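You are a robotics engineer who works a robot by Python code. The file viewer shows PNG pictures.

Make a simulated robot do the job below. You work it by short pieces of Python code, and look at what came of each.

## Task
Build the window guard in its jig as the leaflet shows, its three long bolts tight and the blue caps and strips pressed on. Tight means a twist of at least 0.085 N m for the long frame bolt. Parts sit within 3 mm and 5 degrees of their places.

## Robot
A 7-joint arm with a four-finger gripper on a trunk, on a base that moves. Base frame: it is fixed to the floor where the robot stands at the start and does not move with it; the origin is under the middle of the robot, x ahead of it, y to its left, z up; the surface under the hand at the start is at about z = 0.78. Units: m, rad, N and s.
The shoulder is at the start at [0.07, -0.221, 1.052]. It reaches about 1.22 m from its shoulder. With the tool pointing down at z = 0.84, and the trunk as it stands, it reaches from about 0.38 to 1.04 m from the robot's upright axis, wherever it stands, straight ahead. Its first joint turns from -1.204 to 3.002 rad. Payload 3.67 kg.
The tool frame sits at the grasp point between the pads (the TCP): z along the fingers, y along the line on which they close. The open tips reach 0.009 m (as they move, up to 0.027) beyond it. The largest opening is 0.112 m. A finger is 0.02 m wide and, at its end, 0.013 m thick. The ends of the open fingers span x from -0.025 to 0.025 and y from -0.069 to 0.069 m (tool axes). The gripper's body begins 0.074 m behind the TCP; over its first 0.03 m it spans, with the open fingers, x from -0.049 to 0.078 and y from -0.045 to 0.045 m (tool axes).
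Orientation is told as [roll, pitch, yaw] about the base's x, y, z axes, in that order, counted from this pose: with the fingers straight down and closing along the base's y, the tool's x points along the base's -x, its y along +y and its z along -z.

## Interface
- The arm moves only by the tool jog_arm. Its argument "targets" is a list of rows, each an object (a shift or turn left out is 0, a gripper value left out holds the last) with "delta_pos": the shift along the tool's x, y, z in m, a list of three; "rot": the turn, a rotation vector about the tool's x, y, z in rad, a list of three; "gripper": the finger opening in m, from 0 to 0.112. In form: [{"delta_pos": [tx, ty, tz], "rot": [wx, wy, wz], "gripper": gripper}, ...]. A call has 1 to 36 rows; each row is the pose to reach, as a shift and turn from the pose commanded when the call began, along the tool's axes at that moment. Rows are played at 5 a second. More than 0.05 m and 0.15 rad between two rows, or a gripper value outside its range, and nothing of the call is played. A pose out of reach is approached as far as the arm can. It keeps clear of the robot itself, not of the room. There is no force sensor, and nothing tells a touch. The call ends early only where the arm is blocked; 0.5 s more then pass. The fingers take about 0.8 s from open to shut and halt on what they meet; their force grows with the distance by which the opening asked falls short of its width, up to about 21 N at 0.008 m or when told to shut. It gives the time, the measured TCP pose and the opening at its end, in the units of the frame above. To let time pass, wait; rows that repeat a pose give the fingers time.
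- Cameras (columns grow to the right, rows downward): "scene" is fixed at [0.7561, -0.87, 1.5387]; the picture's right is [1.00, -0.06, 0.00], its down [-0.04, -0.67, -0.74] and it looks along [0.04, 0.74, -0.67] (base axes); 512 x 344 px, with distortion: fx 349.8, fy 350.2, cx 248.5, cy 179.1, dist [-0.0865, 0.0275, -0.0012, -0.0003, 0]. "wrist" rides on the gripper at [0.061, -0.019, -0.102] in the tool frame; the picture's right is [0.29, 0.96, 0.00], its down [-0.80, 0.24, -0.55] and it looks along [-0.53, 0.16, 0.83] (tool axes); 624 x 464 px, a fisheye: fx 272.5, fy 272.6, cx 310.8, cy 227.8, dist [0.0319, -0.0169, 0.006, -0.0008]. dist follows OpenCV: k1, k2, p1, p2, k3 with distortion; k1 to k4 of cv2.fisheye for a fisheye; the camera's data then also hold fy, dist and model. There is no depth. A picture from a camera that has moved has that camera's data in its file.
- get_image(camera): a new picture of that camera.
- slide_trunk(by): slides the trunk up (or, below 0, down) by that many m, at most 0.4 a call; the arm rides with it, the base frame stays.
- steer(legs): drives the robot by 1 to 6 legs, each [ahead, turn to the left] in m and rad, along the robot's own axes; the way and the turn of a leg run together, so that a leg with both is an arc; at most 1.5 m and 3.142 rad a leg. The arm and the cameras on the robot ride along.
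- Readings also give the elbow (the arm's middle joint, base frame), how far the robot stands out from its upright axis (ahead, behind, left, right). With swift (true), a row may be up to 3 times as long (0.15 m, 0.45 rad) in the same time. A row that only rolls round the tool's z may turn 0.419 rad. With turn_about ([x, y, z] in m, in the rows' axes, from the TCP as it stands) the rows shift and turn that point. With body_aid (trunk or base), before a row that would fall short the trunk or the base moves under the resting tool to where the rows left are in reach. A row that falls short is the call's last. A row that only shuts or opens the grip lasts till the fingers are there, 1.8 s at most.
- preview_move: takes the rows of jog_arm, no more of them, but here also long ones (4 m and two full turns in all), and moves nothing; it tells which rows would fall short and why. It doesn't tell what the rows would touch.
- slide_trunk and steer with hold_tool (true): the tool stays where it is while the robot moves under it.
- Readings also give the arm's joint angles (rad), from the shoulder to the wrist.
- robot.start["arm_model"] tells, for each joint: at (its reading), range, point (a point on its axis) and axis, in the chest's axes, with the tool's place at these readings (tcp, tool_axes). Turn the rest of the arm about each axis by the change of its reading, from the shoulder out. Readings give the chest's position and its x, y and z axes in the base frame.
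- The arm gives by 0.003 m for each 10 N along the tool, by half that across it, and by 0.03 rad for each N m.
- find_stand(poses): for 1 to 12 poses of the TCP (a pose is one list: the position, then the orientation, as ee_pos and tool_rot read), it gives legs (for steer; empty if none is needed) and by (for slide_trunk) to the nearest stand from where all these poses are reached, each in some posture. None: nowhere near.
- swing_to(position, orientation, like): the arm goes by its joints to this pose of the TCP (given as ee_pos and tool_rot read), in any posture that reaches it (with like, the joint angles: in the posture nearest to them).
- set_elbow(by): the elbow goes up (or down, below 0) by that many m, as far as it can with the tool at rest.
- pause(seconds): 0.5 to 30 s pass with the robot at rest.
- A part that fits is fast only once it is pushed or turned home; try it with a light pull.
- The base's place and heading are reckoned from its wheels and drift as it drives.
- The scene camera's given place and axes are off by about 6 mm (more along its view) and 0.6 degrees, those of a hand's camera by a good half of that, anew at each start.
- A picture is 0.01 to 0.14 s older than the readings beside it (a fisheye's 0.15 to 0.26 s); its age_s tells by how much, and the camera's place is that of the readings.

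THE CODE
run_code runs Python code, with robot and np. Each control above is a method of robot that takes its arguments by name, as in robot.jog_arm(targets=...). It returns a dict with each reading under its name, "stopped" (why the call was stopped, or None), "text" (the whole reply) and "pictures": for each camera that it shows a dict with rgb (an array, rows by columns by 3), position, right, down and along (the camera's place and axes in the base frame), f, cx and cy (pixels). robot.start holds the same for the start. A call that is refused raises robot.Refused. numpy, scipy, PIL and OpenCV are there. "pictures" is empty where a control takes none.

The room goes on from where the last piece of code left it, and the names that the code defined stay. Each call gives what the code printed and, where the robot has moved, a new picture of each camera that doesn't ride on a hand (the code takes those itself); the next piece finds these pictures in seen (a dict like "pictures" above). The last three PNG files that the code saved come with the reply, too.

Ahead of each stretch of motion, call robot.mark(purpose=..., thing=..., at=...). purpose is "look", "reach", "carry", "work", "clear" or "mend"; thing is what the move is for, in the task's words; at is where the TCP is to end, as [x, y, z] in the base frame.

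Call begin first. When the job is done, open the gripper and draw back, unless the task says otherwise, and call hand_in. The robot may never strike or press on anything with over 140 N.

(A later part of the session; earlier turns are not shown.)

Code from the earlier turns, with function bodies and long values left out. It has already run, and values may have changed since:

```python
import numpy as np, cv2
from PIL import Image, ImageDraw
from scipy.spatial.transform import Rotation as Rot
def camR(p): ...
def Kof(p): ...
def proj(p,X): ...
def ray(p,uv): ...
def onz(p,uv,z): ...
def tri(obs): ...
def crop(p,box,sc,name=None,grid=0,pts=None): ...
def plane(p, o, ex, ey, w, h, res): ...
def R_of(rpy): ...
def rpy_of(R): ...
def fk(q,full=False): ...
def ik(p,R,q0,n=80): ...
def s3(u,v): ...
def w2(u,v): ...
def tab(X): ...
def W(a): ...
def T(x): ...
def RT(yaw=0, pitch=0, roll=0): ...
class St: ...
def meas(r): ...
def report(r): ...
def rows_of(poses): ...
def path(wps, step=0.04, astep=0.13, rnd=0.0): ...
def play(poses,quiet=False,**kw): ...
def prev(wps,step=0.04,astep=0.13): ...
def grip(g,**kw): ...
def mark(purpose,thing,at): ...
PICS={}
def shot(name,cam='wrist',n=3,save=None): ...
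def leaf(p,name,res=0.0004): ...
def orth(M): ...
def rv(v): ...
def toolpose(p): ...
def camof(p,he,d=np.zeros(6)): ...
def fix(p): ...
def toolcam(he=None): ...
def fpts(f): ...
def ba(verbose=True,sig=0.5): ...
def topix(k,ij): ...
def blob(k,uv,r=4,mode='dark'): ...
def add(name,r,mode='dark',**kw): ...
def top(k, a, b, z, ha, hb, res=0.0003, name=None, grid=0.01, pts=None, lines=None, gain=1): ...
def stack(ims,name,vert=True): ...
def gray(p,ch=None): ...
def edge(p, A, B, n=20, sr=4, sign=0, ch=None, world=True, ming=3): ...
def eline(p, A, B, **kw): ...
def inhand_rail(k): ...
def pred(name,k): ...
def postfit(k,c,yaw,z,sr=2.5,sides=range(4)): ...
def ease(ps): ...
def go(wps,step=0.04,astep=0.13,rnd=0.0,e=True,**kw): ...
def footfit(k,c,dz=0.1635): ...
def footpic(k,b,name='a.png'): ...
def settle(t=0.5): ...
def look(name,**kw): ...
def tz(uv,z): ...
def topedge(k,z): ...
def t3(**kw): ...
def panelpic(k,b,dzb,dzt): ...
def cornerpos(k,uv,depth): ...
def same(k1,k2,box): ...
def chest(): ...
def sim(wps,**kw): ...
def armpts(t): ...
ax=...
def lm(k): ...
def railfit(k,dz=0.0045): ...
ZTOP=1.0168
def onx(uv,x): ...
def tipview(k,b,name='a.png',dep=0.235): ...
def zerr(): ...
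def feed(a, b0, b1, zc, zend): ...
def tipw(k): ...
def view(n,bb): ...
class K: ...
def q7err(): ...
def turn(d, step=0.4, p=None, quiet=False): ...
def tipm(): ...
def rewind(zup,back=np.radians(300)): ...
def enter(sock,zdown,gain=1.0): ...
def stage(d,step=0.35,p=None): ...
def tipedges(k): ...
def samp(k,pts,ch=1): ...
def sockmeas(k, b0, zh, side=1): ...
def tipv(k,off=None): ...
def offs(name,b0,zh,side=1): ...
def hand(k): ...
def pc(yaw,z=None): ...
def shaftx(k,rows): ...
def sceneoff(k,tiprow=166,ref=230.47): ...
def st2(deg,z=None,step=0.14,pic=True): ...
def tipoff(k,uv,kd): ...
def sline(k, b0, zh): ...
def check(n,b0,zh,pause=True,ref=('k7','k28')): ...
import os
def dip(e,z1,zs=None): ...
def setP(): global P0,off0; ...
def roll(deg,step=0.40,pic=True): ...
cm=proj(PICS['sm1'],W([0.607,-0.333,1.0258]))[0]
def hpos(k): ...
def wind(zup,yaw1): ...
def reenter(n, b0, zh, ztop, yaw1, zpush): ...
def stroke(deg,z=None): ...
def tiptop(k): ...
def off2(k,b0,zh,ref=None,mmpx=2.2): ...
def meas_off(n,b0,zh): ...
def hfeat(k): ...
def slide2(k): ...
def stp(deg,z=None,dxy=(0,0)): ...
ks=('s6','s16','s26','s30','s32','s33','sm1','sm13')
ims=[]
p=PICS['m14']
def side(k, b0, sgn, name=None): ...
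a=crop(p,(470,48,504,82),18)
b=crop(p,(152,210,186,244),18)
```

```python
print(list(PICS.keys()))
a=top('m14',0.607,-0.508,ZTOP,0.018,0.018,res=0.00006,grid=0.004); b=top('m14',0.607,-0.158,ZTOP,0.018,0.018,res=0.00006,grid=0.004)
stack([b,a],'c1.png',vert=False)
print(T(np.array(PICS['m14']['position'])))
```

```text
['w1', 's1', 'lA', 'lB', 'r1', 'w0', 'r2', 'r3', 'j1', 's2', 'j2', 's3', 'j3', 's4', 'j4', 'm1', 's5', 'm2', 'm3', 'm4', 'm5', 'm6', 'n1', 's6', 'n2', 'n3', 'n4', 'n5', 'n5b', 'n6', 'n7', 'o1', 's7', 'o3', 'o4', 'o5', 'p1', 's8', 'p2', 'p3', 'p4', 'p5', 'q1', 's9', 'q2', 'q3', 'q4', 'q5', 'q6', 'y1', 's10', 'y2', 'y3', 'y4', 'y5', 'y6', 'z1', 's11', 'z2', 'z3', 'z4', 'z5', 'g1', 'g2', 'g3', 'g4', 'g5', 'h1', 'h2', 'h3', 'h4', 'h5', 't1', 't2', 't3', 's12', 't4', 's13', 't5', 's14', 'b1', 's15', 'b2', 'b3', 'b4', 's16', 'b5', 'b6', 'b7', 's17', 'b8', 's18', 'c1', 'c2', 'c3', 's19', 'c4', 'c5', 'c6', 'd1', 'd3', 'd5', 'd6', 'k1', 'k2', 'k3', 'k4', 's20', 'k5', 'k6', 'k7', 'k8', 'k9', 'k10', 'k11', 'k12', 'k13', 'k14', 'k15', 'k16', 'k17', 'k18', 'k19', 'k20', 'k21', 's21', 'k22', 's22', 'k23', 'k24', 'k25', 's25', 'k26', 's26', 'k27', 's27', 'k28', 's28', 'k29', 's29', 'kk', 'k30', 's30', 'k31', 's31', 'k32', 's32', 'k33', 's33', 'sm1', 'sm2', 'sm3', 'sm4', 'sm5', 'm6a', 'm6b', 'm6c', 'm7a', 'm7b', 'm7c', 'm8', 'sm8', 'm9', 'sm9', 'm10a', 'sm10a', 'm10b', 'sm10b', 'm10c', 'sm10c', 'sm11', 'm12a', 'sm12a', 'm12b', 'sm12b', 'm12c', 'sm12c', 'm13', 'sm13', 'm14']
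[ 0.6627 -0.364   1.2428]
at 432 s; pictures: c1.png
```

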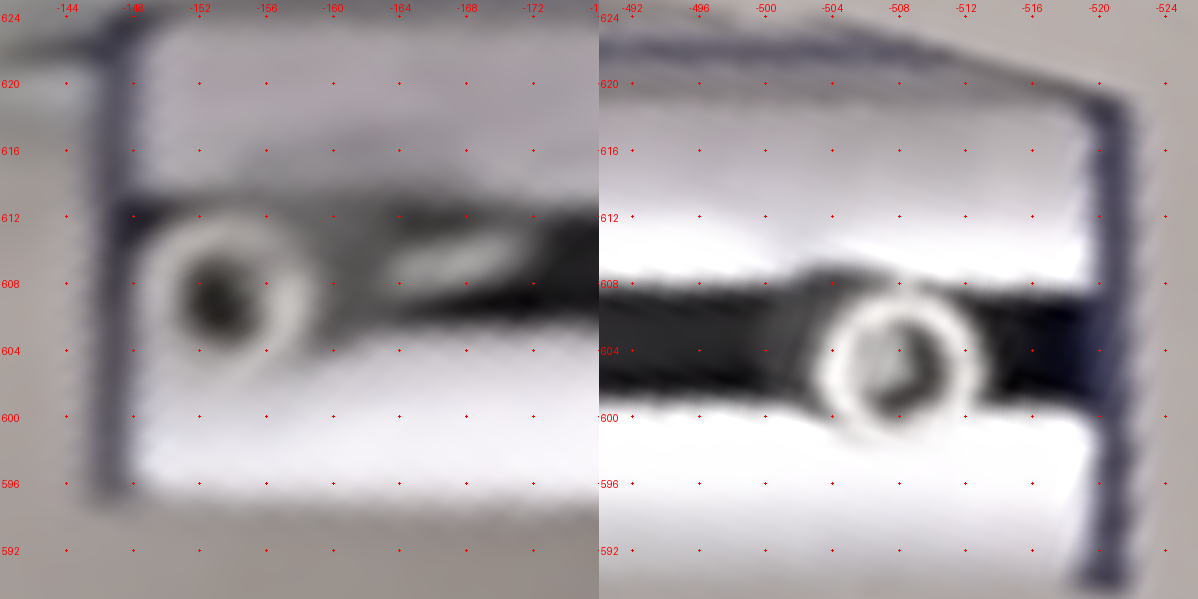

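```python
def raildir(k,b0):
    p=PICS[k]; As=np.arange(0.597,0.617,0.0001); out=[]
    for b in np.arange(-0.485,-0.17,0.005):
        if abs(b-b0)<0.012 or abs(b+0.333)<0.012: continue
        uv=proj(p,W([0.607,b,ZTOP]))[0]
        if not(10<uv[0]<614 and 5<uv[1]<455): continue
        v=samp(k,[[a,b,ZTOP] for a in As]); m=v.argmin()
        if v[m]>60 or m<35 or m>165 or v[:m].max()<130 or v[m:].max()<130: continue
        l=np.where(v[:m]>95)[0][-1]; r=m+np.where(v[m:]>95)[0][0]
        if 50<r-l<80: out.append((b,(As[l]+As[r])/2))
    out=np.array(out)
    if len(out)<6: return None
    f=np.polyfit(out[:,0],out[:,1],1); res=out[:,1]-np.polyval(f,out[:,0]); ok=abs(res)<0.0006
    f=np.polyfit(out[ok,0],out[ok,1],1)
    t,R=toolpose(p); ref=Rot.from_matrix(RT(0).T@R).as_rotvec()
    return round(f[0]*1000,1),int(ok.sum()),round(np.ptp(out[:,0]),2)
look('m15',n=8); print('twist',q7err(),report(St.last))
for k,b0 in (('k6',-0.503),('k7',-0.503),('k17',-0.503),('k26',-0.503),('k29',-0.503),('k33',-0.503),('m1',-0.333),('m2',-0.333),('m3',-0.333),('m12a',-0.333),('m12c',-0.333),('m13',-0.333),('m14',-0.333),('m15',-0.333)): print(k,raildir(k,b0),PICS[k].get('age_s'))
```

```text
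t 432.3 stop None pos(T) [ 0.6078 -0.334   1.1399] err mm [-0.3  0.6  6.4] rot err mrad [ 1.4 -2.9  0.3] gap 0.0172 q [2.225, 1.314, 1.108, 2.442, -1.339, -1.562, -1.25] trunk [-0.718, 0.122]
twist -0.00026030211192903274 None
k6 (np.float64(-0.3), 44, np.float64(0.24)) 0.239
k7 (np.float64(-0.9), 44, np.float64(0.24)) 0.241
k17 (np.float64(-1.5), 47, np.float64(0.26)) 0.229
k26 (np.float64(-0.0), 44, np.float64(0.24)) 0.239
k29 (np.float64(-1.3), 44, np.float64(0.24)) 0.218
k33 None 0.234
m1 (np.float64(-1.4), 27, np.float64(0.13)) 0.216
m2 (np.float64(-1.8), 25, np.float64(0.12)) 0.218
m3 (np.float64(-1.5), 25, np.float64(0.12)) 0.22
m12a (np.float64(-1.5), 25, np.float64(0.12)) 0.238
m12c (np.float64(-1.4), 25, np.float64(0.12)) 0.235
m13 (np.float64(50.9), 28, np.float64(0.21)) 0.233
m14 (np.float64(14.6), 41, np.float64(0.31)) 0.235
m15 (np.float64(0.3), 41, np.float64(0.31)) 0.245
at 432 s; pictures: scene
```

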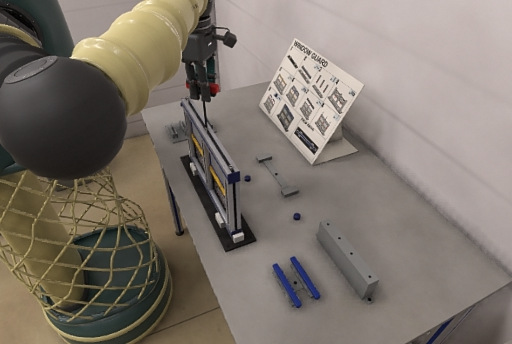

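```python
def stp(deg,z=None,dxy=(0,0)):
    d=np.radians(deg); n=max(1,int(np.ceil(abs(d)/0.14))); p0=K.p.copy(); p1=p0.copy(); p1[:2]+=dxy
    if z is not None: p1[2]=z
    rows=[[W(p0+(p1-p0)*(i+1)/n),RT(K.yaw-d*(i+1)/n),0.0] for i in range(n)]
    r=play(rows,quiet=True); K.yaw-=d; K.p=p1; shot('kk',n=3); z=meas(r)[0][2]; s=hpos('kk')
    try: f=hfeat('kk')[0]
    except Exception: f=None
    print('yaw %.0f z %.4f Zn %.4f zerr %.1f'%(np.degrees(K.yaw),z,z+s/1000,zerr()*1000),tipm()[:2],'twist %.1f'%(q7err()*1000),'slide %.1f'%s,'gap',r['finger_gap'],f)
    return z
z0=stp(8,z=1.1362,dxy=(-0.0007,0))
for i in range(9):
    z=stp(8)
    if z<z0-0.0011: break
    z0=max(z0,z)
crop(PICS['kk'],(298,124,322,148),20,'c1.png')
p=PICS['k5']; t,R=toolpose(p)
from scipy.optimize import least_squares
print(least_squares(lambda o: proj(p,t+R@np.array([0.025,o[0],o[1]]))[0]-np.array([369.1,192.9]),[0.009,0]).x)
```

```text
yaw 126 z 1.1384 Zn 1.1526 zerr 2.2 [ 0.6064 -0.334 ] twist -1.9 slide 14.2 gap 0.0172 [308.81 361.27  52.45 283.55 322.82  39.27 122.66]
yaw 118 z 1.1383 Zn 1.1526 zerr 2.1 [ 0.6061 -0.334 ] twist -5.5 slide 14.3 gap 0.0172 [309.03 361.8   52.77 283.69 323.28  39.59 122.18]
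yaw 110 z 1.1383 Zn 1.1527 zerr 2.1 [ 0.6061 -0.3342] twist -3.1 slide 14.4 gap 0.0172 [309.14 361.8   52.66 283.78 322.65  38.87 122.74]
yaw 102 z 1.1388 Zn 1.1534 zerr 2.6 [ 0.6054 -0.3346] twist -0.8 slide 14.6 gap 0.0172 [309.05 362.05  53.01 283.78 321.76  37.98 123.21]
yaw 94 z 1.1388 Zn 1.1536 zerr 2.6 [ 0.6052 -0.3348] twist -0.4 slide 14.8 gap 0.0172 [309.1  362.16  53.06 283.99 320.91  36.92 123.56]
yaw 86 z 1.1387 Zn 1.1526 zerr 2.5 [ 0.6056 -0.3347] twist -1.0 slide 13.9 gap 0.0172 [309.67 362.31  52.65 284.26 321.    36.75 123.36]
yaw 78 z 1.1387 Zn 1.1526 zerr 2.5 [ 0.6053 -0.3349] twist -3.6 slide 13.9 gap 0.0172 [309.67 362.01  52.34 284.48 320.74  36.25 123.28]
yaw 70 z 1.1386 Zn 1.1524 zerr 2.4 [ 0.6052 -0.3348] twist -0.3 slide 13.8 gap 0.0172 [309.76 362.05  52.3  284.78 320.56  35.77 123.01]
yaw 62 z 1.1386 Zn 1.1524 zerr 2.4 [ 0.6053 -0.3347] twist -0.9 slide 13.8 gap 0.0172 [310.11 362.14  52.03 284.68 321.66  36.97 122.55]
yaw 54 z 1.1404 Zn 1.1542 zerr 4.2 [ 0.6056 -0.3331] twist -5.5 slide 13.8 gap 0.0172 [310.15 362.14  51.99 284.52 321.88  37.36 122.14]
[ 0.0139 -0.0171]
at 438 s; pictures: scene, c1.png
```

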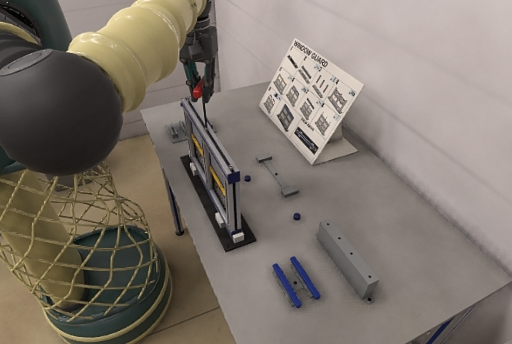

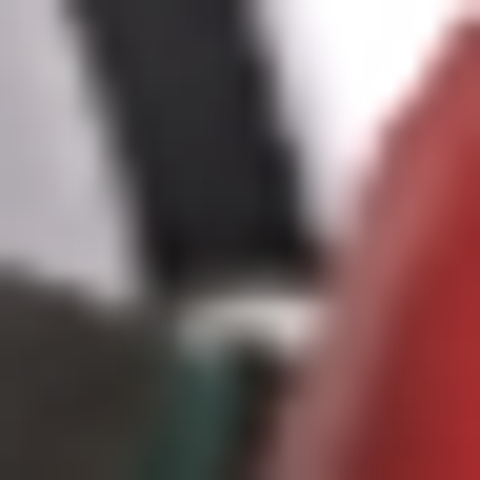

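```python
look('m16',n=12); shot('sm16','scene',24); report(St.last)
print(hfeat('m16'),tiptop('m16'),sline('sm16',-0.333,1.025),sline('sm13',-0.333,1.025))
ims=[]
for k in ('sm3','sm9','sm11','sm12a','sm12c','sm13','sm16'):
    im=crop(PICS[k],(int(cm[0])-5,int(cm[1])-5,int(cm[0])+7,int(cm[1])+9),17); im=Image.fromarray(np.clip(np.array(im)*1.5,0,255).astype(np.uint8)); ImageDraw.Draw(im).text((4,4),k,fill=(0,255,0)); ims.append(im)
stack(ims,'c1.png',vert=False)
ims=[crop(PICS[k],(298,126,322,150),20) for k in ('m12c','m15','m16')]; stack(ims,'c2.png',vert=False)
for L in St.log[-26:]:
    print(T(L[0]).round(4), T(np.array(L[3]['ee_pos'])).round(4), L[3]['joint angles'], L[3]['chest position'][2])
```

```text
t 438.5 stop None pos(T) [ 0.6052 -0.3331  1.1404] err mm [-2.3  1.5  4.2] rot err mrad [-1.5 -3.8  4.5] gap 0.0172 q [2.265, 1.311, 1.056, 2.447, -1.342, -1.546, 0.143] trunk [-0.718, 0.122]
code130:12: RuntimeWarning: invalid value encountered in scalar divide
  xs.append((w*np.arange(x0,x0+12)).sum()/w.sum())
(array([310.2 , 361.98,  51.78, 284.32, 321.62,  37.3 , 122.14]), np.float64(13.7)) 140.515625 2.7738592779313365 nan
[ 0.6072 -0.3347  1.1402] [ 0.6074 -0.3343  1.1443] [2.375, 1.293, 0.953, 2.44, -1.312, -1.522, 2.78] 1.2684
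[ 0.6072 -0.335   1.1517] [ 0.6059 -0.3355  1.1509] [2.206, 1.319, 1.164, 2.438, -1.312, -1.593, -2.786] 1.2684
[ 0.608  -0.3331  1.1492] [ 0.6069 -0.3328  1.1494] [2.203, 1.314, 1.161, 2.438, -1.316, -1.588, -2.779] 1.2684
[ 0.6081 -0.3331  1.1405] [ 0.6066 -0.332   1.1436] [2.194, 1.312, 1.152, 2.442, -1.332, -1.58, -2.775] 1.2685
[ 0.6081 -0.3337  1.14  ] [ 0.6071 -0.3321  1.1431] [2.208, 1.318, 1.138, 2.443, -1.33, -1.573, -2.574] 1.2684
[ 0.6081 -0.3337  1.14  ] [ 0.6062 -0.333   1.1428] [2.22, 1.311, 1.124, 2.443, -1.33, -1.571, -2.365] 1.2684
[ 0.6081 -0.3337  1.14  ] [ 0.6061 -0.3332  1.1427] [2.189, 1.318, 1.154, 2.445, -1.339, -1.576, -2.154] 1.271
[ 0.6081 -0.3337  1.14  ] [ 0.6066 -0.333   1.1415] [2.203, 1.318, 1.138, 2.445, -1.339, -1.573, -1.944] 1.2709
[ 0.6081 -0.3337  1.1335] [ 0.6069 -0.3337  1.141 ] [2.201, 1.316, 1.133, 2.447, -1.346, -1.567, -1.908] 1.2711
[ 0.6081 -0.3337  1.1335] [ 0.6069 -0.332   1.1392] [2.204, 1.316, 1.127, 2.443, -1.342, -1.564, -1.82] 1.2718
[ 0.6081 -0.3337  1.1335] [ 0.6066 -0.332   1.1392] [2.21, 1.316, 1.121, 2.445, -1.344, -1.562, -1.737] 1.2717
[ 0.6081 -0.3337  1.1335] [ 0.6067 -0.3322  1.139 ] [2.215, 1.316, 1.115, 2.445, -1.344, -1.56, -1.655] 1.2717
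[ 0.6081 -0.3337  1.1335] [ 0.6065 -0.3322  1.1389] [2.22, 1.312, 1.108, 2.445, -1.344, -1.562, -1.56] 1.2718
[ 0.6081 -0.3345  1.1335] [ 0.6072 -0.3323  1.1388] [2.225, 1.311, 1.101, 2.442, -1.34, -1.559, -1.459] 1.2717
[ 0.6081 -0.3345  1.1335] [ 0.607  -0.3322  1.1387] [2.232, 1.311, 1.094, 2.443, -1.342, -1.557, -1.353] 1.2718
[ 0.6081 -0.3345  1.1335] [ 0.6081 -0.334   1.1399] [2.225, 1.312, 1.108, 2.44, -1.337, -1.562, -1.25] 1.2692
[ 0.6074 -0.3345  1.1362] [ 0.6055 -0.3346  1.1384] [2.236, 1.319, 1.1, 2.445, -1.339, -1.56, -1.112] 1.2683
[ 0.6074 -0.3345  1.1362] [ 0.6055 -0.3347  1.1383] [2.243, 1.319, 1.089, 2.445, -1.339, -1.557, -0.976] 1.2685
[ 0.6074 -0.3345  1.1362] [ 0.6055 -0.3348  1.1383] [2.253, 1.318, 1.08, 2.445, -1.337, -1.553, -0.836] 1.2684
[ 0.6074 -0.3345  1.1362] [ 0.605  -0.3348  1.1388] [2.26, 1.311, 1.07, 2.443, -1.335, -1.553, -0.695] 1.2684
[ 0.6074 -0.3345  1.1362] [ 0.605  -0.3349  1.1388] [2.269, 1.311, 1.061, 2.443, -1.333, -1.552, -0.555] 1.2684
[ 0.6074 -0.3345  1.1362] [ 0.6047 -0.3345  1.1387] [2.232, 1.314, 1.094, 2.449, -1.347, -1.557, -0.408] 1.2727
[ 0.6074 -0.3345  1.1362] [ 0.6051 -0.3346  1.1387] [2.239, 1.312, 1.086, 2.445, -1.344, -1.555, -0.274] 1.2727
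[ 0.6074 -0.3345  1.1362] [ 0.6048 -0.3349  1.1386] [2.248, 1.314, 1.075, 2.447, -1.344, -1.55, -0.134] 1.2728
[ 0.6074 -0.3345  1.1362] [ 0.6049 -0.3349  1.1386] [2.257, 1.312, 1.066, 2.447, -1.342, -1.548, 0.005] 1.2726
[ 0.6074 -0.3345  1.1362] [ 0.6049 -0.3331  1.1404] [2.267, 1.312, 1.056, 2.449, -1.346, -1.546, 0.143] 1.2727
at 438 s; pictures: scene, c1.png, c2.png
```

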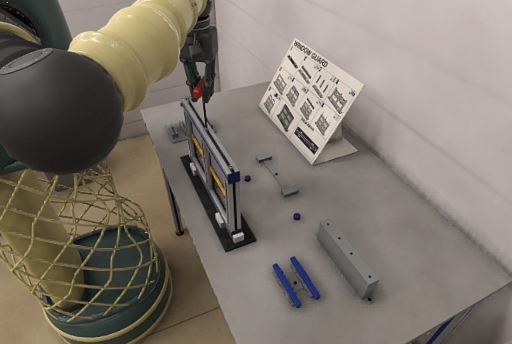

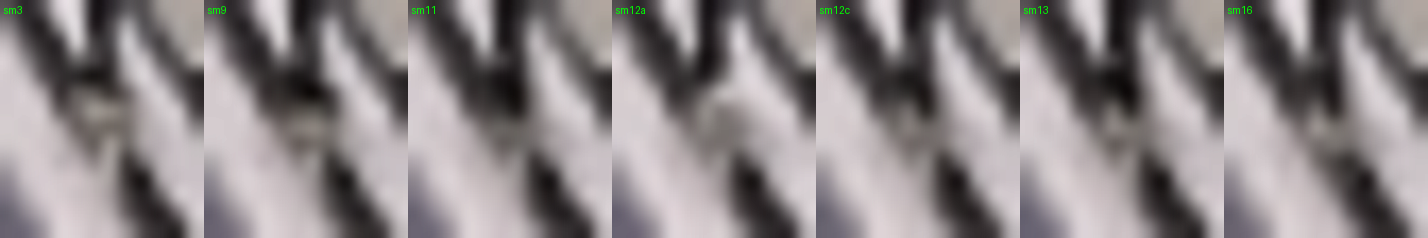

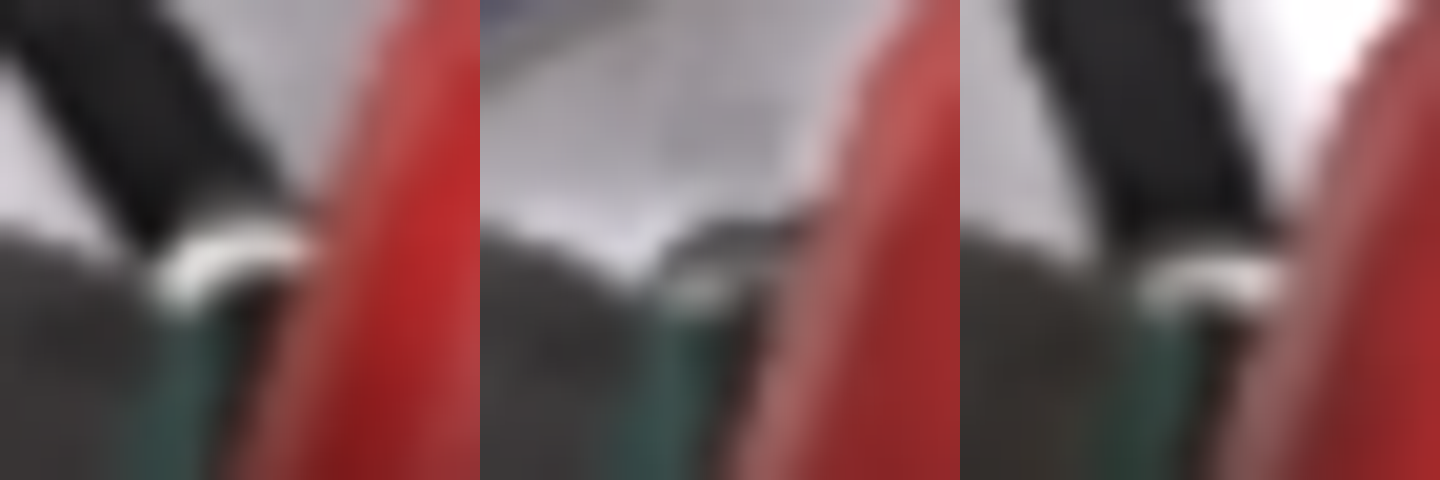

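```python
for k in ('s6','s9','s13','s14','s16','s18','s21','s22','s25','s26','s27','s29','s30','s31','s32','s33','sm1','sm9','sm13','sm16'):
    g=PICS[k]['rgb'].astype(float).mean(2); print(k.ljust(5),g[165:173,229].round().astype(int),g[165:173,230].round().astype(int),g[165:173,231].round().astype(int))
for k in ('s30','s33','sm1','sm3','sm5','sm8','sm9','sm10c','sm11','sm12a','sm12c','sm13','sm16'):
    g=PICS[k]['rgb'].astype(float).mean(2); print(k.ljust(5),g[125:133,205].round().astype(int),g[125:133,206].round().astype(int),g[125:133,207].round().astype(int))
a=top('m15',0.607,-0.508,ZTOP,0.018,0.018,res=0.00006,grid=0.004); b=top('m15',0.607,-0.158,ZTOP,0.018,0.018,res=0.00006,grid=0.004)
stack([b,a],'c1.png',vert=False)
```

```text
s6    [147  75  66 100 116 133 145 153] [102 107  95 160 164 128 132 148] [99 80 71 79 87 78 45 98]
s9    [ 70  92  63  78 106 130 144 151] [ 39 183  90 139 177 129 130 148] [ 22 105  75  91  97  76  46  98]
s13   [ 53 174  70  76 103 130 144 150] [ 13  93  72 101 160 156 140 148] [17 75 73 76 89 90 44 96]
s14   [ 68 118  78  81 102 130 143 150] [ 14  63 101  99 148 152 139 148] [18 79 80 70 77 83 42 94]
s16   [ 98 107  95  81  97 128 149 157] [116 125 146  79 105 128 140 157] [102 101  99  68  64  64  40 103]
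s18   [ 51  79  84  66  85 125 142 151] [ 12  46 173  82 103 127 132 146] [ 13  27 103  67  66  71  40  93]
s21   [ 60  76 160  78  93 126 142 150] [ 13  24 100  57 103 148 136 146] [16 17 72 52 64 82 45 95]
s22   [ 59  76 161  84  95 126 143 150] [ 14  26 109  71  95 116 130 147] [16 20 81 71 64 63 38 96]
s25   [ 29  58 123  84  94 129 144 151] [  1  37 137  79 103 138 138 149] [21 31 90 66 74 73 38 96]
s26   [ 75  88 133  77  92 129 145 159] [132  51 159  70  99 139 144 159] [187  52 138  63  71  72  40 101]
s27   [ 24  66 124  77  91 125 140 147] [  7  45 135  68  98 138 142 150] [51 31 93 61 72 72 39 97]
s29   [ 48  63 123  75  91 131 145 151] [ 12  32 131  72  86 115 133 149] [13 19 86 68 72 65 36 95]
s30   [ 34  56  91  75  95 134 145 151] [  7  20  81  70  72  98 129 149] [14 17 75 68 72 76 46 96]
s31   [ 61  62  93  87  98 133 147 151] [ 17  20  80  94  61  70 123 150] [19 18 81 83 68 60 38 98]
s32   [ 61  51  97  85  98 131 147 151] [ 15  16  81  97  51  65 124 147] [19 18 73 71 57 52 39 98]
s33   [ 39  42  88  77  97 137 145 151] [ 10  13  69  92  48  82 132 148] [19 15 60 62 53 61 40 98]
sm1   [ 92  69 114  82 101 135 144 148] [133  56 144 104  54  80 134 154] [154  57 117  69  54  46  36 103]
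sm9   [ 89  65 108  81  98 133 141 145] [129  55 138 103  54  65 125 149] [151  58 121  69  52  39  33  99]
sm13  [ 88  80 103  80 100 131 139 144] [135  58 133  95  52  76 129 147] [169  59 119  68  53  48  57 101]
sm16  [ 89  65 105  80  98 133 141 145] [130  56 137  98  52  64 125 149] [151  57 121  68  52  39  35  99]
s30   [116  83 113  74  75 104 133 146] [140  92 101  78 117 135 130 127] [151 110  93  84  80  52  49  64]
s33   [117  82 113  79  77 103 132 143] [141  92 104  82 118 133 130 122] [157 110 100  88  79  52  48  63]
sm1   [115  81 111  78  73  96 127 141] [138  88 100  77 101 109 104 109] [154 109  93  82  73  40  34  50]
sm3   [ 15  61  99  74  66  91 119 124] [ 31  41  89  71 100 105 104 102] [106  68  80  74  72  42  35  48]
sm5   [ 25  86 124  79  73  94 114 125] [ 23  25  69  81  97 100  88  96] [95 64 66 74 65 32 27 41]
sm8   [ 14  38  65  87  68  90 114 122] [60 67 73 97 82 96 94 98] [130  87  63  83  71  40  34  48]
sm9   [ 18  18  51  81  65  90 113 123] [31  9 54 88 74 96 94 98] [106  48  48  77  70  40  34  48]
sm10c [ 16  20  90 109  62  92 110 122] [ 33  17  34  61  60 103  88 102] [111  83  63  64  66  51  35  51]
sm11  [ 16  17  36  66  64  88 114 123] [24 14 23 63 69 89 94 97] [100  82  79  80  73  39  32  40]
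sm12a [ 24  73  93  87  78  92 115 123] [ 71 120  83  77  76  93  92  98] [134 130 100  83  80  45  30  40]
sm12c [ 19  29  69  84  73  89 114 123] [34 19 28 69 73 89 93 97] [112  89  79  81  76  40  31  39]
sm13  [ 12  23  71  89  65  87 114 123] [22 10 31 75 74 90 91 98] [96 76 77 78 71 41 31 41]
sm16  [ 27  36  71  98  75  73 100 120] [25 20 31 75 77 49 59 84] [102  92  83  83  73  37  37  37]
at 438 s; pictures: c1.png
```

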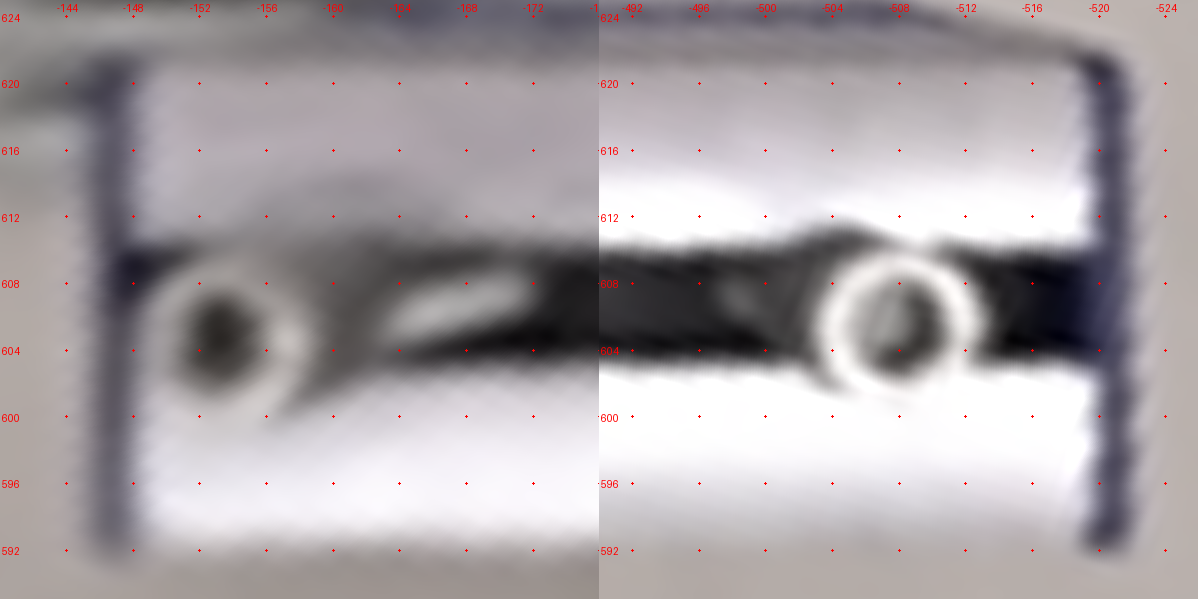

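```python
def fresh(n):
    St.last=robot.pause(seconds=0.5); shot(n,n=6); shot('s'+n,'scene',12)
    g=PICS['s'+n]['rgb'].astype(float).mean(2); f,s=hfeat(n); z=meas(St.last)[0][2]
    print('   z %.4f Zn %.4f twist %.1f'%(z,z+s/1000,q7err()*1000),f,s,'trunk',St.last['chest position'][2]); print('   ',g[126:132,205].round().astype(int),g[126:132,206].round().astype(int),g[126:132,207].round().astype(int))
stp(8,z=1.1322,dxy=(0.0011,0.0003))
for i in range(6):
    stp(20); shot('sq%d'%i,'scene',10); g=PICS['sq%d'%i]['rgb'].astype(float).mean(2)
    print('   ',g[126:132,204].round().astype(int),g[126:132,205].round().astype(int),g[126:132,206].round().astype(int),g[126:132,207].round().astype(int),St.last['chest position'][2])
    if q7err()<-0.013 or hpos('kk')>20: break
ims=[]
for k in ['sm16']+['sq%d'%j for j in range(i+1)]:
    im=crop(PICS[k],(int(cm[0])-5,int(cm[1])-5,int(cm[0])+7,int(cm[1])+9),17); im=Image.fromarray(np.clip(np.array(im)*1.5,0,255).astype(np.uint8)); ImageDraw.Draw(im).text((4,4),k,fill=(0,255,0)); ims.append(im)
stack(ims,'c1.png',vert=False)
crop(PICS['kk'],(298,126,322,150),20,'c2.png')
```

```text
yaw 46 z 1.1380 Zn 1.1519 zerr 5.8 [ 0.6054 -0.331 ] twist -2.1 slide 13.9 gap 0.0172 [310.52 362.62  52.11 284.1  321.71  37.62 122.38]
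yaw 26 z 1.1377 Zn 1.1520 zerr 5.5 [ 0.6057 -0.331 ] twist -1.2 slide 14.3 gap 0.0172 [310.94 362.75  51.81 284.56 322.41  37.85 123.61]
    [ 35  48  72  94 114 124] [ 23  50  82  66  87 116] [ 13  28  66  65  87 110] [81 77 77 64 39 41] 1.2676
yaw 6 z 1.1377 Zn 1.1521 zerr 5.5 [ 0.6075 -0.3325] twist -1.3 slide 14.4 gap 0.0172 [309.68 362.51  52.83 283.61 322.97  39.36 121.17]
    [ 33  42  68  94 114 124] [ 21  42  74  65  85 114] [ 9 26 66 70 83 95] [76 76 77 67 40 32] 1.2676
yaw -14 z 1.1376 Zn 1.1521 zerr 5.4 [ 0.6077 -0.3327] twist -3.4 slide 14.5 gap 0.0172 [309.35 362.65  53.3  283.57 322.91  39.34 114.3 ]
    [ 35  49  79  98 117 128] [31 61 95 82 77 99] [20 21 63 67 53 47] [94 78 77 66 38 25] 1.2686
yaw -34 z 1.1371 Zn 1.1516 zerr 4.9 [ 0.6074 -0.3316] twist -2.4 slide 14.5 gap 0.0172 [308.67 362.74  54.07 284.15 322.4   38.25 123.81]
    [ 33  42  69  95 116 126] [17 24 71 72 73 99] [10 20 65 71 48 37] [77 81 84 71 36 12] 1.2686
yaw -54 z 1.1371 Zn 1.1518 zerr 4.9 [ 0.6074 -0.332 ] twist -2.5 slide 14.7 gap 0.0172 [308.32 362.53  54.21 283.52 322.22  38.71 122.57]
    [ 35  43  70  94 116 125] [22 26 69 71 71 99] [ 8 20 68 68 42 40] [74 77 80 66 33 14] 1.2708
yaw -74 z 1.1370 Zn 1.1518 zerr 4.8 [ 0.6076 -0.3323] twist -0.6 slide 14.8 gap 0.0172 [307.73 362.4   54.67 283.9  321.8   37.9  123.11]
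    [ 33  50  78  98 118 128] [ 32  54  83  81  76 101] [21 20 70 72 44 37] [94 79 80 66 32 11] 1.2708
at 445 s; pictures: scene, c1.png, c2.png
```

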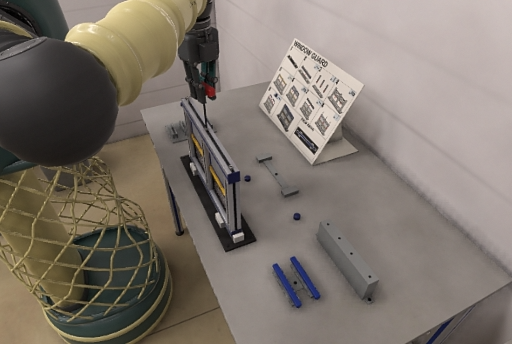

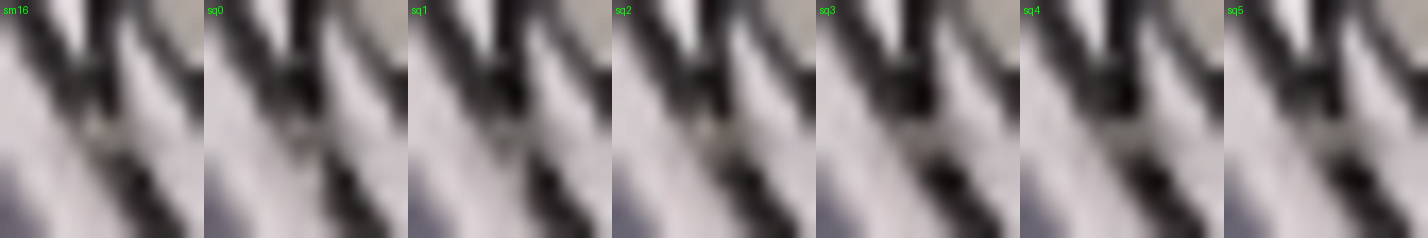

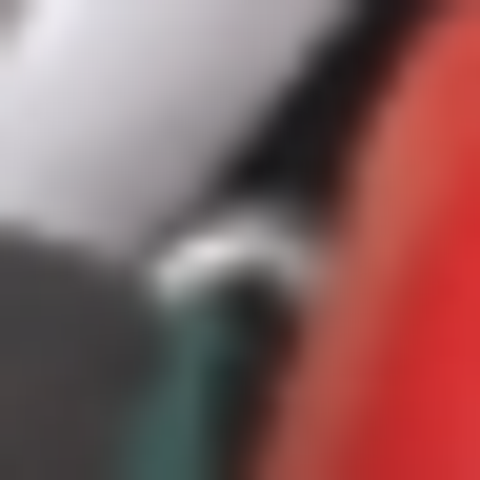

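```python
import matplotlib
matplotlib.use('Agg'); import matplotlib.pyplot as plt
fig,ax=plt.subplots(4,1,figsize=(12,12))
Bs=np.arange(-0.530,-0.490,0.0001)
for j,k in enumerate(('m15','m16','k20','k31')):
    C=T(np.array(PICS[k]['position']))
    As=np.arange(0.597,0.617,0.0001); bb=-0.516 if k[0]=='k' else -0.49
    v=samp(k,[[a,bb,ZTOP] for a in As]); w=np.clip(90-v,0,None); ac=(w*As).sum()/w.sum()
    sh=(ac-C[0])/(C[2]-ZTOP)*0.006
    ax[j].plot(Bs*1000,samp(k,[[ac+sh,b,ZTOP] for b in Bs]),label='through head')
    ax[j].plot(Bs*1000,samp(k,[[ac+0.008,b,ZTOP] for b in Bs]),label='+8'); ax[j].plot(Bs*1000,samp(k,[[ac-0.008,b,ZTOP] for b in Bs]),label='-8')
    ax[j].set_title('%s C=%s ac=%.4f'%(k,C.round(4),ac)); ax[j].grid(); ax[j].set_xticks(np.arange(-530,-490,2))
ax[0].legend(); plt.tight_layout(); plt.savefig('c1.png',dpi=90)
stack([top(k,0.607,-0.508,ZTOP,0.016,0.018,res=0.0001,grid=0.004) for k in ('m15','m16','k20','k31')],'c2.png',vert=False)
```

```text
Traceback (most recent call last):
  File "code156", line 1, in <module>
    import matplotlib
ModuleNotFoundError: No module named 'matplotlib'
at 445 s; pictures: none, as the robot has not moved
```

```python
Bs=np.arange(-0.530,-0.490,0.0001)
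def peak(v,lo,hi,sgn=1):
    m=(Bs>lo)&(Bs<hi); x=Bs[m]; y=sgn*v[m]; w=np.clip(y-(y.max()-0.4*(y.max()-y.min())),0,None); return (w*x).sum()/w.sum()*1000
def cross(v,lo,hi):
    m=(Bs>lo)&(Bs<hi); x=Bs[m]; y=v[m]; th=(y.max()+y.min())/2; i=np.where(np.diff(np.sign(y-th)))[0]; return np.round(x[i]*1000,1)
for j,k in enumerate(('m15','m16','k20','k31','k25')):
    C=T(np.array(PICS[k]['position']))
    As=np.arange(0.597,0.617,0.0001); bb=-0.515 if k[0]=='k' else -0.49
    v=samp(k,[[a,bb,ZTOP] for a in As]); w=np.clip(90-v,0,None); ac=(w*As).sum()/w.sum()
    sh=(ac-C[0])/(C[2]-ZTOP)*0.006
    v=samp(k,[[ac+sh,b,ZTOP] for b in Bs]); vp=samp(k,[[ac+0.007,b,ZTOP] for b in Bs]); vm=samp(k,[[ac-0.007,b,ZTOP] for b in Bs])
    print(k,C.round(4),'ac %.4f'%ac,'tan %.3f'%((C[1]+0.5038)/(C[2]-ZTOP-0.006)),'plate inner',cross(vp,-0.521,-0.514),cross(vm,-0.521,-0.514))
    print('    ',v[100:330:5].astype(int))
stack([top(k,0.607,-0.508,ZTOP,0.016,0.018,res=0.0001,grid=0.004) for k in ('m15','m16','k20','k31')],'c2.png',vert=False)
```

```text
m15 [ 0.6622 -0.364   1.2429] ac 0.6064 tan 0.635 plate inner [-519.6] [-519.8]
     [ 55  44  32  21  11  10   8  10  15  16  20  23  49  84 124 171 215 194 161 124  88  61  78  94 112 132 149 151 158 179 205 221 220 205 154 106  83  70  63  60  52  40  28  23  21  22]
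m16 [ 0.5853 -0.3924  1.243 ] ac 0.6070 tan 0.506 plate inner [] []
     [0 0 0 0 0 0 0 0 0 0 0 0 0 0 0 0 0 0 0 0 0 0 0 0 0 0 0 0 0 0 0 0 0 0 0 0 0 0 0 0 0 0 0 0 0 0]
k20 [ 0.61   -0.5654  1.2524] ac 0.6036 tan -0.268 plate inner [-518.9] [-518.]
     [ 55  57  54  51  47  48  53  57  61  65  69  77  85  92  96  97 100 104 103 103 106 108 110 110 110 106 102  96  90  83  78  74  70  65  60  55  52  49  47  44  42  40  38  36  35  34]
k31 [ 0.6286 -0.5603  1.2486] ac 0.6015 tan -0.250 plate inner [-518.9 -514.5] [-520.2]
     [71 70 70 69 67 64 60 55 50 47 45 44 42 43 43 43 42 42 42 42 42 42 41 40 39 39 38 38 38 38 38 38 37 37 38 38 38 39 39 39 38 37 38 38 38 37]
k25 [ 0.5924 -0.5631  1.2532] ac 0.6065 tan -0.257 plate inner [-518.] [-518.1]
     [ 57  58  57  54  50  46  43  42  42  42  42  42  42  41  41  41  40  38  37  35  34  33  32  32  37  45  58  77 108 135 157 155 133 122 117 106  94  77  61  64  68  78  86  88  87  83]
at 445 s; pictures: c2.png
```

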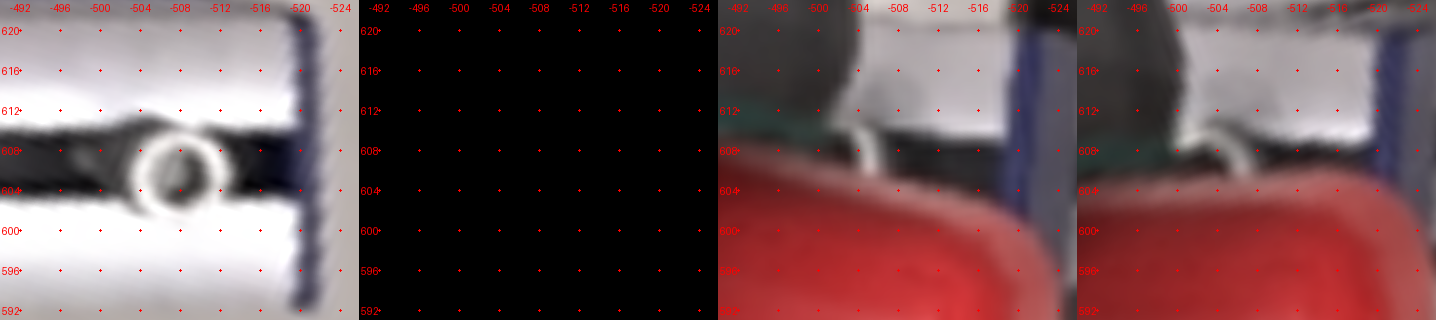

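```python
def sline(k,b0,zh):
    p=PICS[k]; c=proj(p,W([0.6065,b0,zh]))[0]; g=p['rgb'].astype(float).mean(2)
    rows=int(c[1])-np.arange(11,23); xs=[]
    for y in rows:
        x0=int(c[0])-6; v=g[y,x0:x0+11]; m=v.argmin(); w=np.clip(min(v[max(m-2,0)],v[min(m+2,10)])-v,0,None); w[:max(m-2,0)]=0; w[m+3:]=0
        xs.append((w*np.arange(x0,x0+11)).sum()/w.sum())
    xs=np.array(xs)+SLOPE*(c[1]-rows)
    return c[0]-np.mean(xs)
SLOPE=0.095
for k in ('sm3','sm5','sm9','sm10c','sm12c','sm2','sm8','sm10a','sm12a','sm12b'): print(k,round(sline(k,-0.333,1.025),2))
stroke(24)
```

```text
sm3 -0.08
sm5 -0.17
sm9 -0.05
sm10c 0.0
sm12c -0.06
sm2 0.42
sm8 0.18
sm10a -0.05
sm12a 0.01
sm12b -0.08
yaw -98 z 1.1372 Zn 1.1526 zerr 5.0 tip [ 0.6072 -0.3335] twist -1.4 q7 2.794 q7+yaw 1.084 slide 15.4
at 446 s; pictures: scene
```

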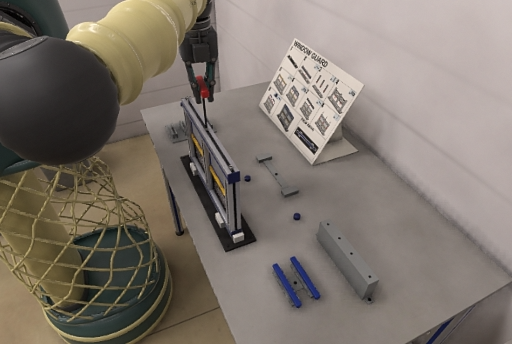

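```python
REF=-0.06
def tiptop(k):
    G=PICS[k]['rgb'][...,1].astype(float); out=[]
    for col in (310,311):
        v=G[134:147,col]; lo=v[6:].min(); j=len(v)-1
        while j>1 and v[j-1]<lo+35: j-=1
        hi=v[max(j-3,0):j].max(); th=(lo+min(hi,170))/2; i=j
        while i>1 and v[i-1]<th: i-=1
        while v[i]>th and i<len(v)-1: i+=1
        out.append(134+i-(th-v[i])/(v[i-1]-v[i]))
    return min(out)
wind(1.1562-0.0154+0.0055,np.radians(222))
e=meas_off('m17a',-0.333,1.0235)
print(PICS['m17a']['rgb'][134:147,305:315,1])
ims=[crop(PICS[k],(298,126,322,150),20) for k in ('m12a','m12c','m17a')]; stack(ims,'c1.png',vert=False)
```

```text
m17a off mm [-0.13  0.39] tiptop 140.8 z 1.1452 Zn 1.1611 zerr -1.1 slide 15.9 axis [ 0.6057 -0.3323]
[[ 29  31  39  51  56  57  70 110 128 146]
 [ 24  29  55  81  97 100  92  90  98 120]
 [ 20  50 110 139 154 160 152 136 116 103]
 [ 48 115 203 218 208 200 195 184 165 122]
 [114 202 232 196 173 174 172 154 164 132]
 [154 230 216 190 180 180 182 168 162 121]
 [128 178 176 173 155 152 171 167 156 112]
 [ 88 116 124 126 104  94 110 112 121  95]
 [ 68  82  88  84  65  51  54  57  81  77]
 [ 63  76  82  70  55  48  44  46  61  66]
 [ 64  76  82  61  49  48  49  53  60  62]
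 [ 69  78  83  61  47  46  51  60  61  60]
 [ 71  80  84  60  46  44  49  59  59  58]]
at 450 s; pictures: scene, c1.png
```

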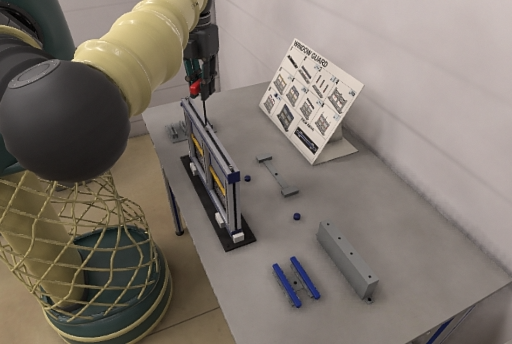

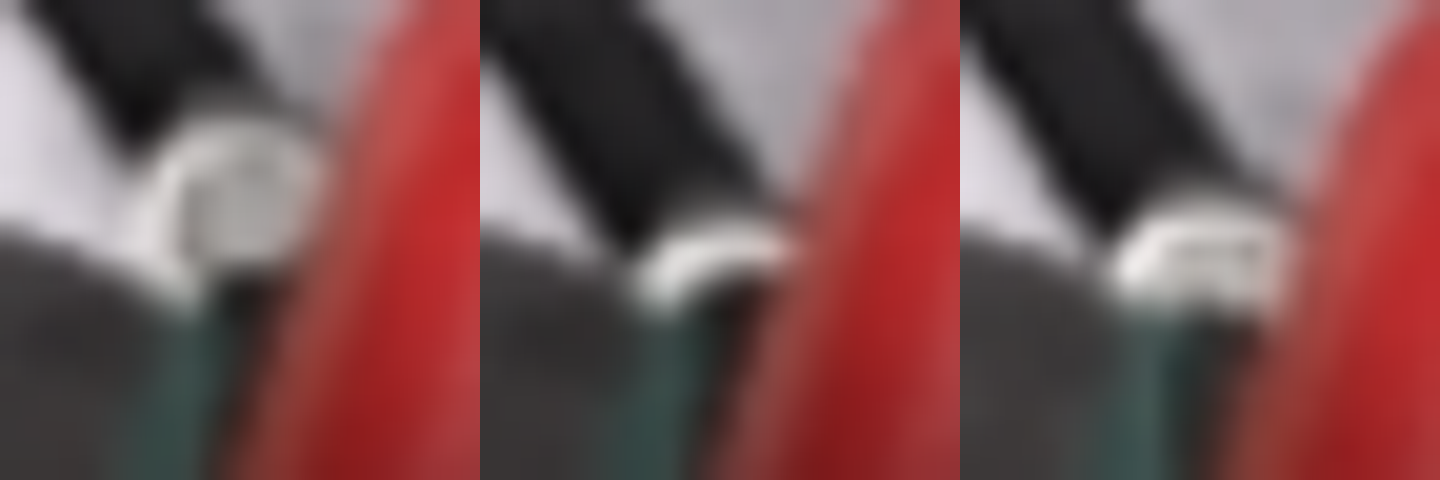

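```python
dip(e*0.8,1.1345)
e=meas_off('m17c',-0.333,1.0235)
crop(PICS['m17c'],(298,126,322,150),20,'c1.png')
def chunks(n,deg,z=None,first=None,lim=-0.011):
    for i in range(n):
        if i==0 and first is not None: K.p[:2]+=first
        stroke(deg,z if i==0 else None)
        if q7err()<lim: return True
    return False
if np.linalg.norm(e)<0.0012:
    hit=chunks(8,40,z=1.1325,first=(0.0006,-0.0006))
```

```text
m17c off mm [-0.    0.62] tiptop 141.2 z 1.1356 Zn 1.1516 zerr 1.1 slide 16.0 axis [ 0.6057 -0.3337]
yaw 182 z 1.1346 Zn 1.1504 zerr 2.1 tip [ 0.6079 -0.3328] twist -2.7 q7 -2.086 q7+yaw 1.090 slide 15.8
yaw 142 z 1.1342 Zn 1.1510 zerr 1.7 tip [ 0.6076 -0.3328] twist 2.4 q7 -1.391 q7+yaw 1.087 slide 16.8
yaw 102 z 1.1346 Zn 1.1510 zerr 2.1 tip [ 0.6077 -0.3328] twist 1.2 q7 -0.689 q7+yaw 1.091 slide 16.4
yaw 62 z 1.1338 Zn 1.1494 zerr 1.3 tip [ 0.6071 -0.3343] twist 0.1 q7 0.005 q7+yaw 1.087 slide 15.6
yaw 22 z 1.1337 Zn 1.1489 zerr 1.2 tip [ 0.6068 -0.3348] twist 2.0 q7 0.705 q7+yaw 1.089 slide 15.2
yaw -18 z 1.1342 Zn 1.1494 zerr 1.7 tip [ 0.6064 -0.3336] twist -1.1 q7 1.395 q7+yaw 1.081 slide 15.2
yaw -58 z 1.1339 Zn 1.1492 zerr 1.4 tip [ 0.6063 -0.3334] twist -10.3 q7 2.087 q7+yaw 1.075 slide 15.3
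yaw -98 z 1.1334 Zn 1.1490 zerr 0.9 tip [ 0.6064 -0.3327] twist -23.4 q7 2.768 q7+yaw 1.058 slide 15.6
at 459 s; pictures: scene, c1.png
```

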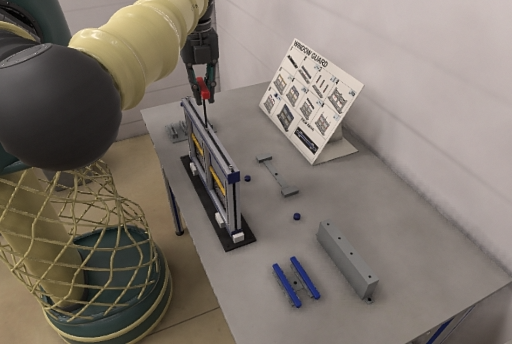

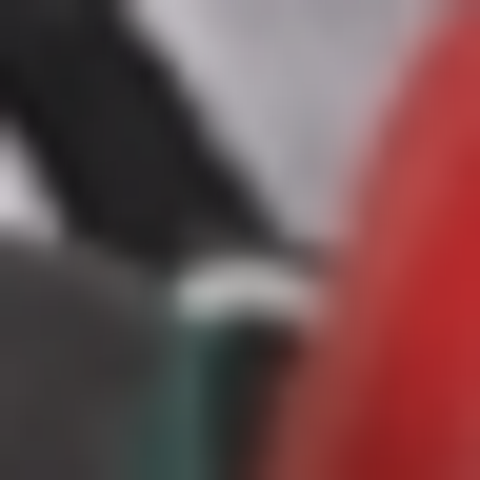

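```python
fresh('m18'); print(raildir('m18',-0.333)); report(St.last)
a=crop(PICS['m5'],(260,100,380,310),4); b=crop(PICS['m18'],(260,100,380,310),4); stack([a,b],'c1.png',vert=False)
```

```text
z 1.1334 Zn 1.1491 twist -25.4 [307.01 361.27  54.26 288.39 322.26  33.88 123.03] 15.7 trunk 1.2713
    [ 37  57  83  56  70 105] [ 9 18 99 78 53 79] [75 67 99 77 59 54]
(np.float64(2.6), 20, np.float64(0.1))
t 459.7 stop None pos(T) [ 0.6065 -0.3335  1.1334] err mm [-2.5  1.1  0.9] rot err mrad [ 6.2  1.2 25.4] gap 0.0177 q [2.302, 1.306, 1.002, 2.445, -1.344, -1.522, 2.768] trunk [-0.718, 0.122]
at 460 s; pictures: scene, c1.png
```

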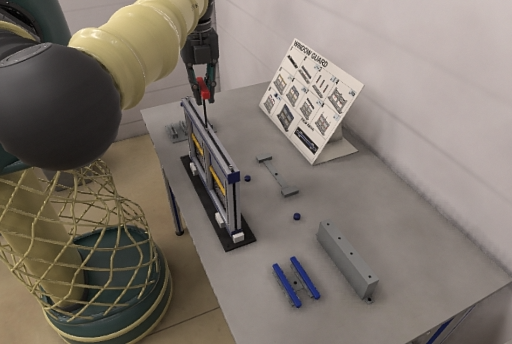

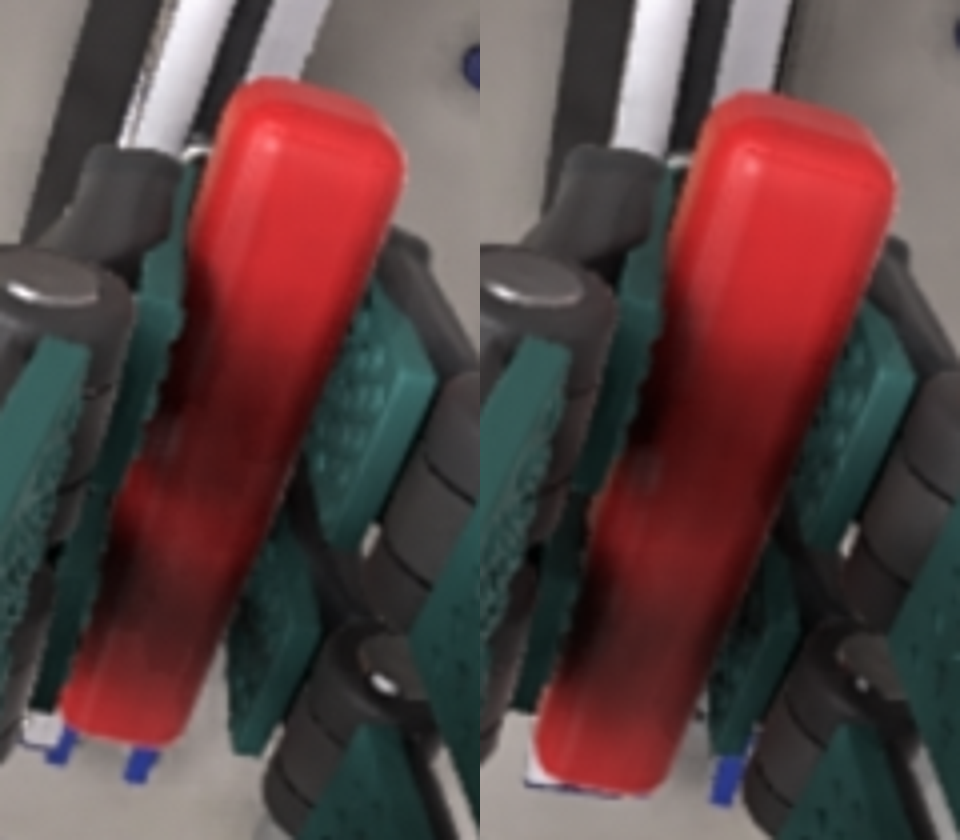

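```python
def transfer(B,Y1,back=6,n=20,zs=(0.002,0.010,0.022),preview=False):
    y=K.yaw+np.radians(back); p=K.p.copy(); rows=[[W(p),RT(y),0.0]]
    for dz in zs: rows.append([W(p+[0,0,dz]),RT(y),0.0])
    A=p+[0,0,zs[-1]]; B=np.array(B)
    for i in range(1,n+1):
        s=i/n; u=s*s*(3-2*s)*0.5+0.5*s
        pp=A+(B-A)*u; pp[2]=A[2]+(B[2]-A[2])*min(1,s*3)
        rows.append([W(pp),RT(y+(Y1-y)*u),0.0])
    if preview: print(robot.preview_move(targets=rows_of(rows))['text']); return
    r=play(rows,swift=True); K.yaw=Y1; K.p=B
transfer([0.6075,-0.1630,1.162],np.radians(246),preview=True)
print(robot.start['arm_model'].keys() if hasattr(robot.start['arm_model'],'keys') else robot.start['arm_model'])
print(str(robot.start['arm_model'])[:1200])
```

```text
would fall short: row 15, 16, 17, 18, 19, 20, 21, 22, 23, 24 (row 15: joint 1, 7 at its end (1 is at the shoulder); short by 0.004 m and 2.077 rad; another posture of the arm reaches the last pose; with body_aid the robot looks for a place from which the rows are in reach)
dict_keys(['at', 'range', 'point', 'axis', 'slides', 'tcp', 'tool_axes'])
{'at': [2.87491, 0.04974, 0.39305, 1.86331, -0.1679, -1.05453, 0.45239], 'range': [[-1.15192, 2.96706], [-0.40143, 2.56563], [-2.56563, 2.56563], [0.03491, 2.51327], [-2.86234, 2.86234], [-2.00713, 2.00713], [-3.00197, 3.00197]], 'point': [[0.0699, -0.1359, 0.0001], [0.0699, -0.2212, 0.0001], [0.1109, -0.229, 0.1505], [0.2394, -0.233, 0.4929], [0.3782, -0.1723, 0.4485], [0.6335, -0.0481, 0.2875], [0.6336, -0.0481, 0.2325]], 'axis': [[0.0, -1.0, 0.0002], [0.9647, -0.0001, -0.2634], [0.263, -0.0496, 0.9635], [-0.3573, 0.9227, 0.145], [0.7822, 0.3805, -0.4933], [0.4376, -0.8992, 0.0003], [0.0005, -0.0001, -1.0]], 'slides': [False, False, False, False, False, False, False], 'tcp':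 [0.6336, -0.0481, 0.066], 'tool_axes': [[-1.0, -0.0005, -0.0005], [-0.0005, 1.0, -0.0001], [0.0005, -0.0001, -1.0]]}
at 460 s; pictures: scene
```

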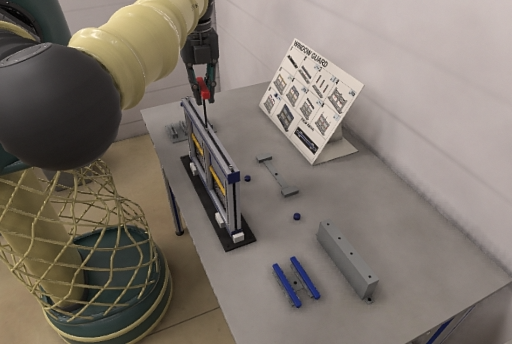

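```python
def tr_rows(B,Y1,back=6,n=20,zs=(0.002,0.010,0.022)):
    y=K.yaw+np.radians(back); p=K.p.copy(); L=[(p,y)]
    for dz in zs: L.append((p+[0,0,dz],y))
    A=p+[0,0,zs[-1]]; B=np.array(B)
    for i in range(1,n+1):
        s=i/n; u=s*s*(3-2*s)*0.5+0.5*s
        pp=A+(B-A)*u; pp[2]=A[2]+(B[2]-A[2])*min(1,s*3); L.append((pp,y+(Y1-y)*u))
    rows=[[W(p),RT(y),0.0] for p,y in L]; pr=rows_of(rows)
    for r_,(p,y) in zip(pr,L): r_['rot']=[0,0,float(K.yaw-y)]
    return rows,robot.preview_move(targets=pr)['text']
B=np.array([0.6075,-0.1630,1.162]); Y1=np.radians(246)
rows,txt=tr_rows(B,Y1); print(txt)
if 'would fall short' not in txt:
    mark('carry','hex key',B)
    play(rows,swift=True); K.yaw=Y1; K.p=B
    look('l1',n=10); shot('sl1','scene',12); print(hfeat('l1'),tiptop('l1'))
    cl=proj(PICS['sl1'],W([0.6062,-0.163,1.027]))[0]; print(cl)
    a=crop(PICS['l1'],(296,120,324,150),20); b=crop(PICS['sl1'],(int(cl[0])-12,int(cl[1])-22,int(cl[0])+12,int(cl[1])+8),20); stack([a,b],'c1.png',vert=False)
```

```text
every row is in reach
t 464.8 stop None pos(T) [ 0.6063 -0.1629  1.1612] err mm [-1.2  0.1 -0.8] rot err mrad [-0.5  1.3 -1.3] gap 0.0171 q [1.943, 0.916, 1.471, 2.433, -1.276, -1.529, -2.794] trunk [-0.718, 0.122]
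(array([307.9 , 362.51,  54.61, 283.08, 322.72,  39.64, 122.39]), np.float64(16.0)) 140.25581395348837
[186.6498  96.4325]
at 465 s; pictures: scene, c1.png
```

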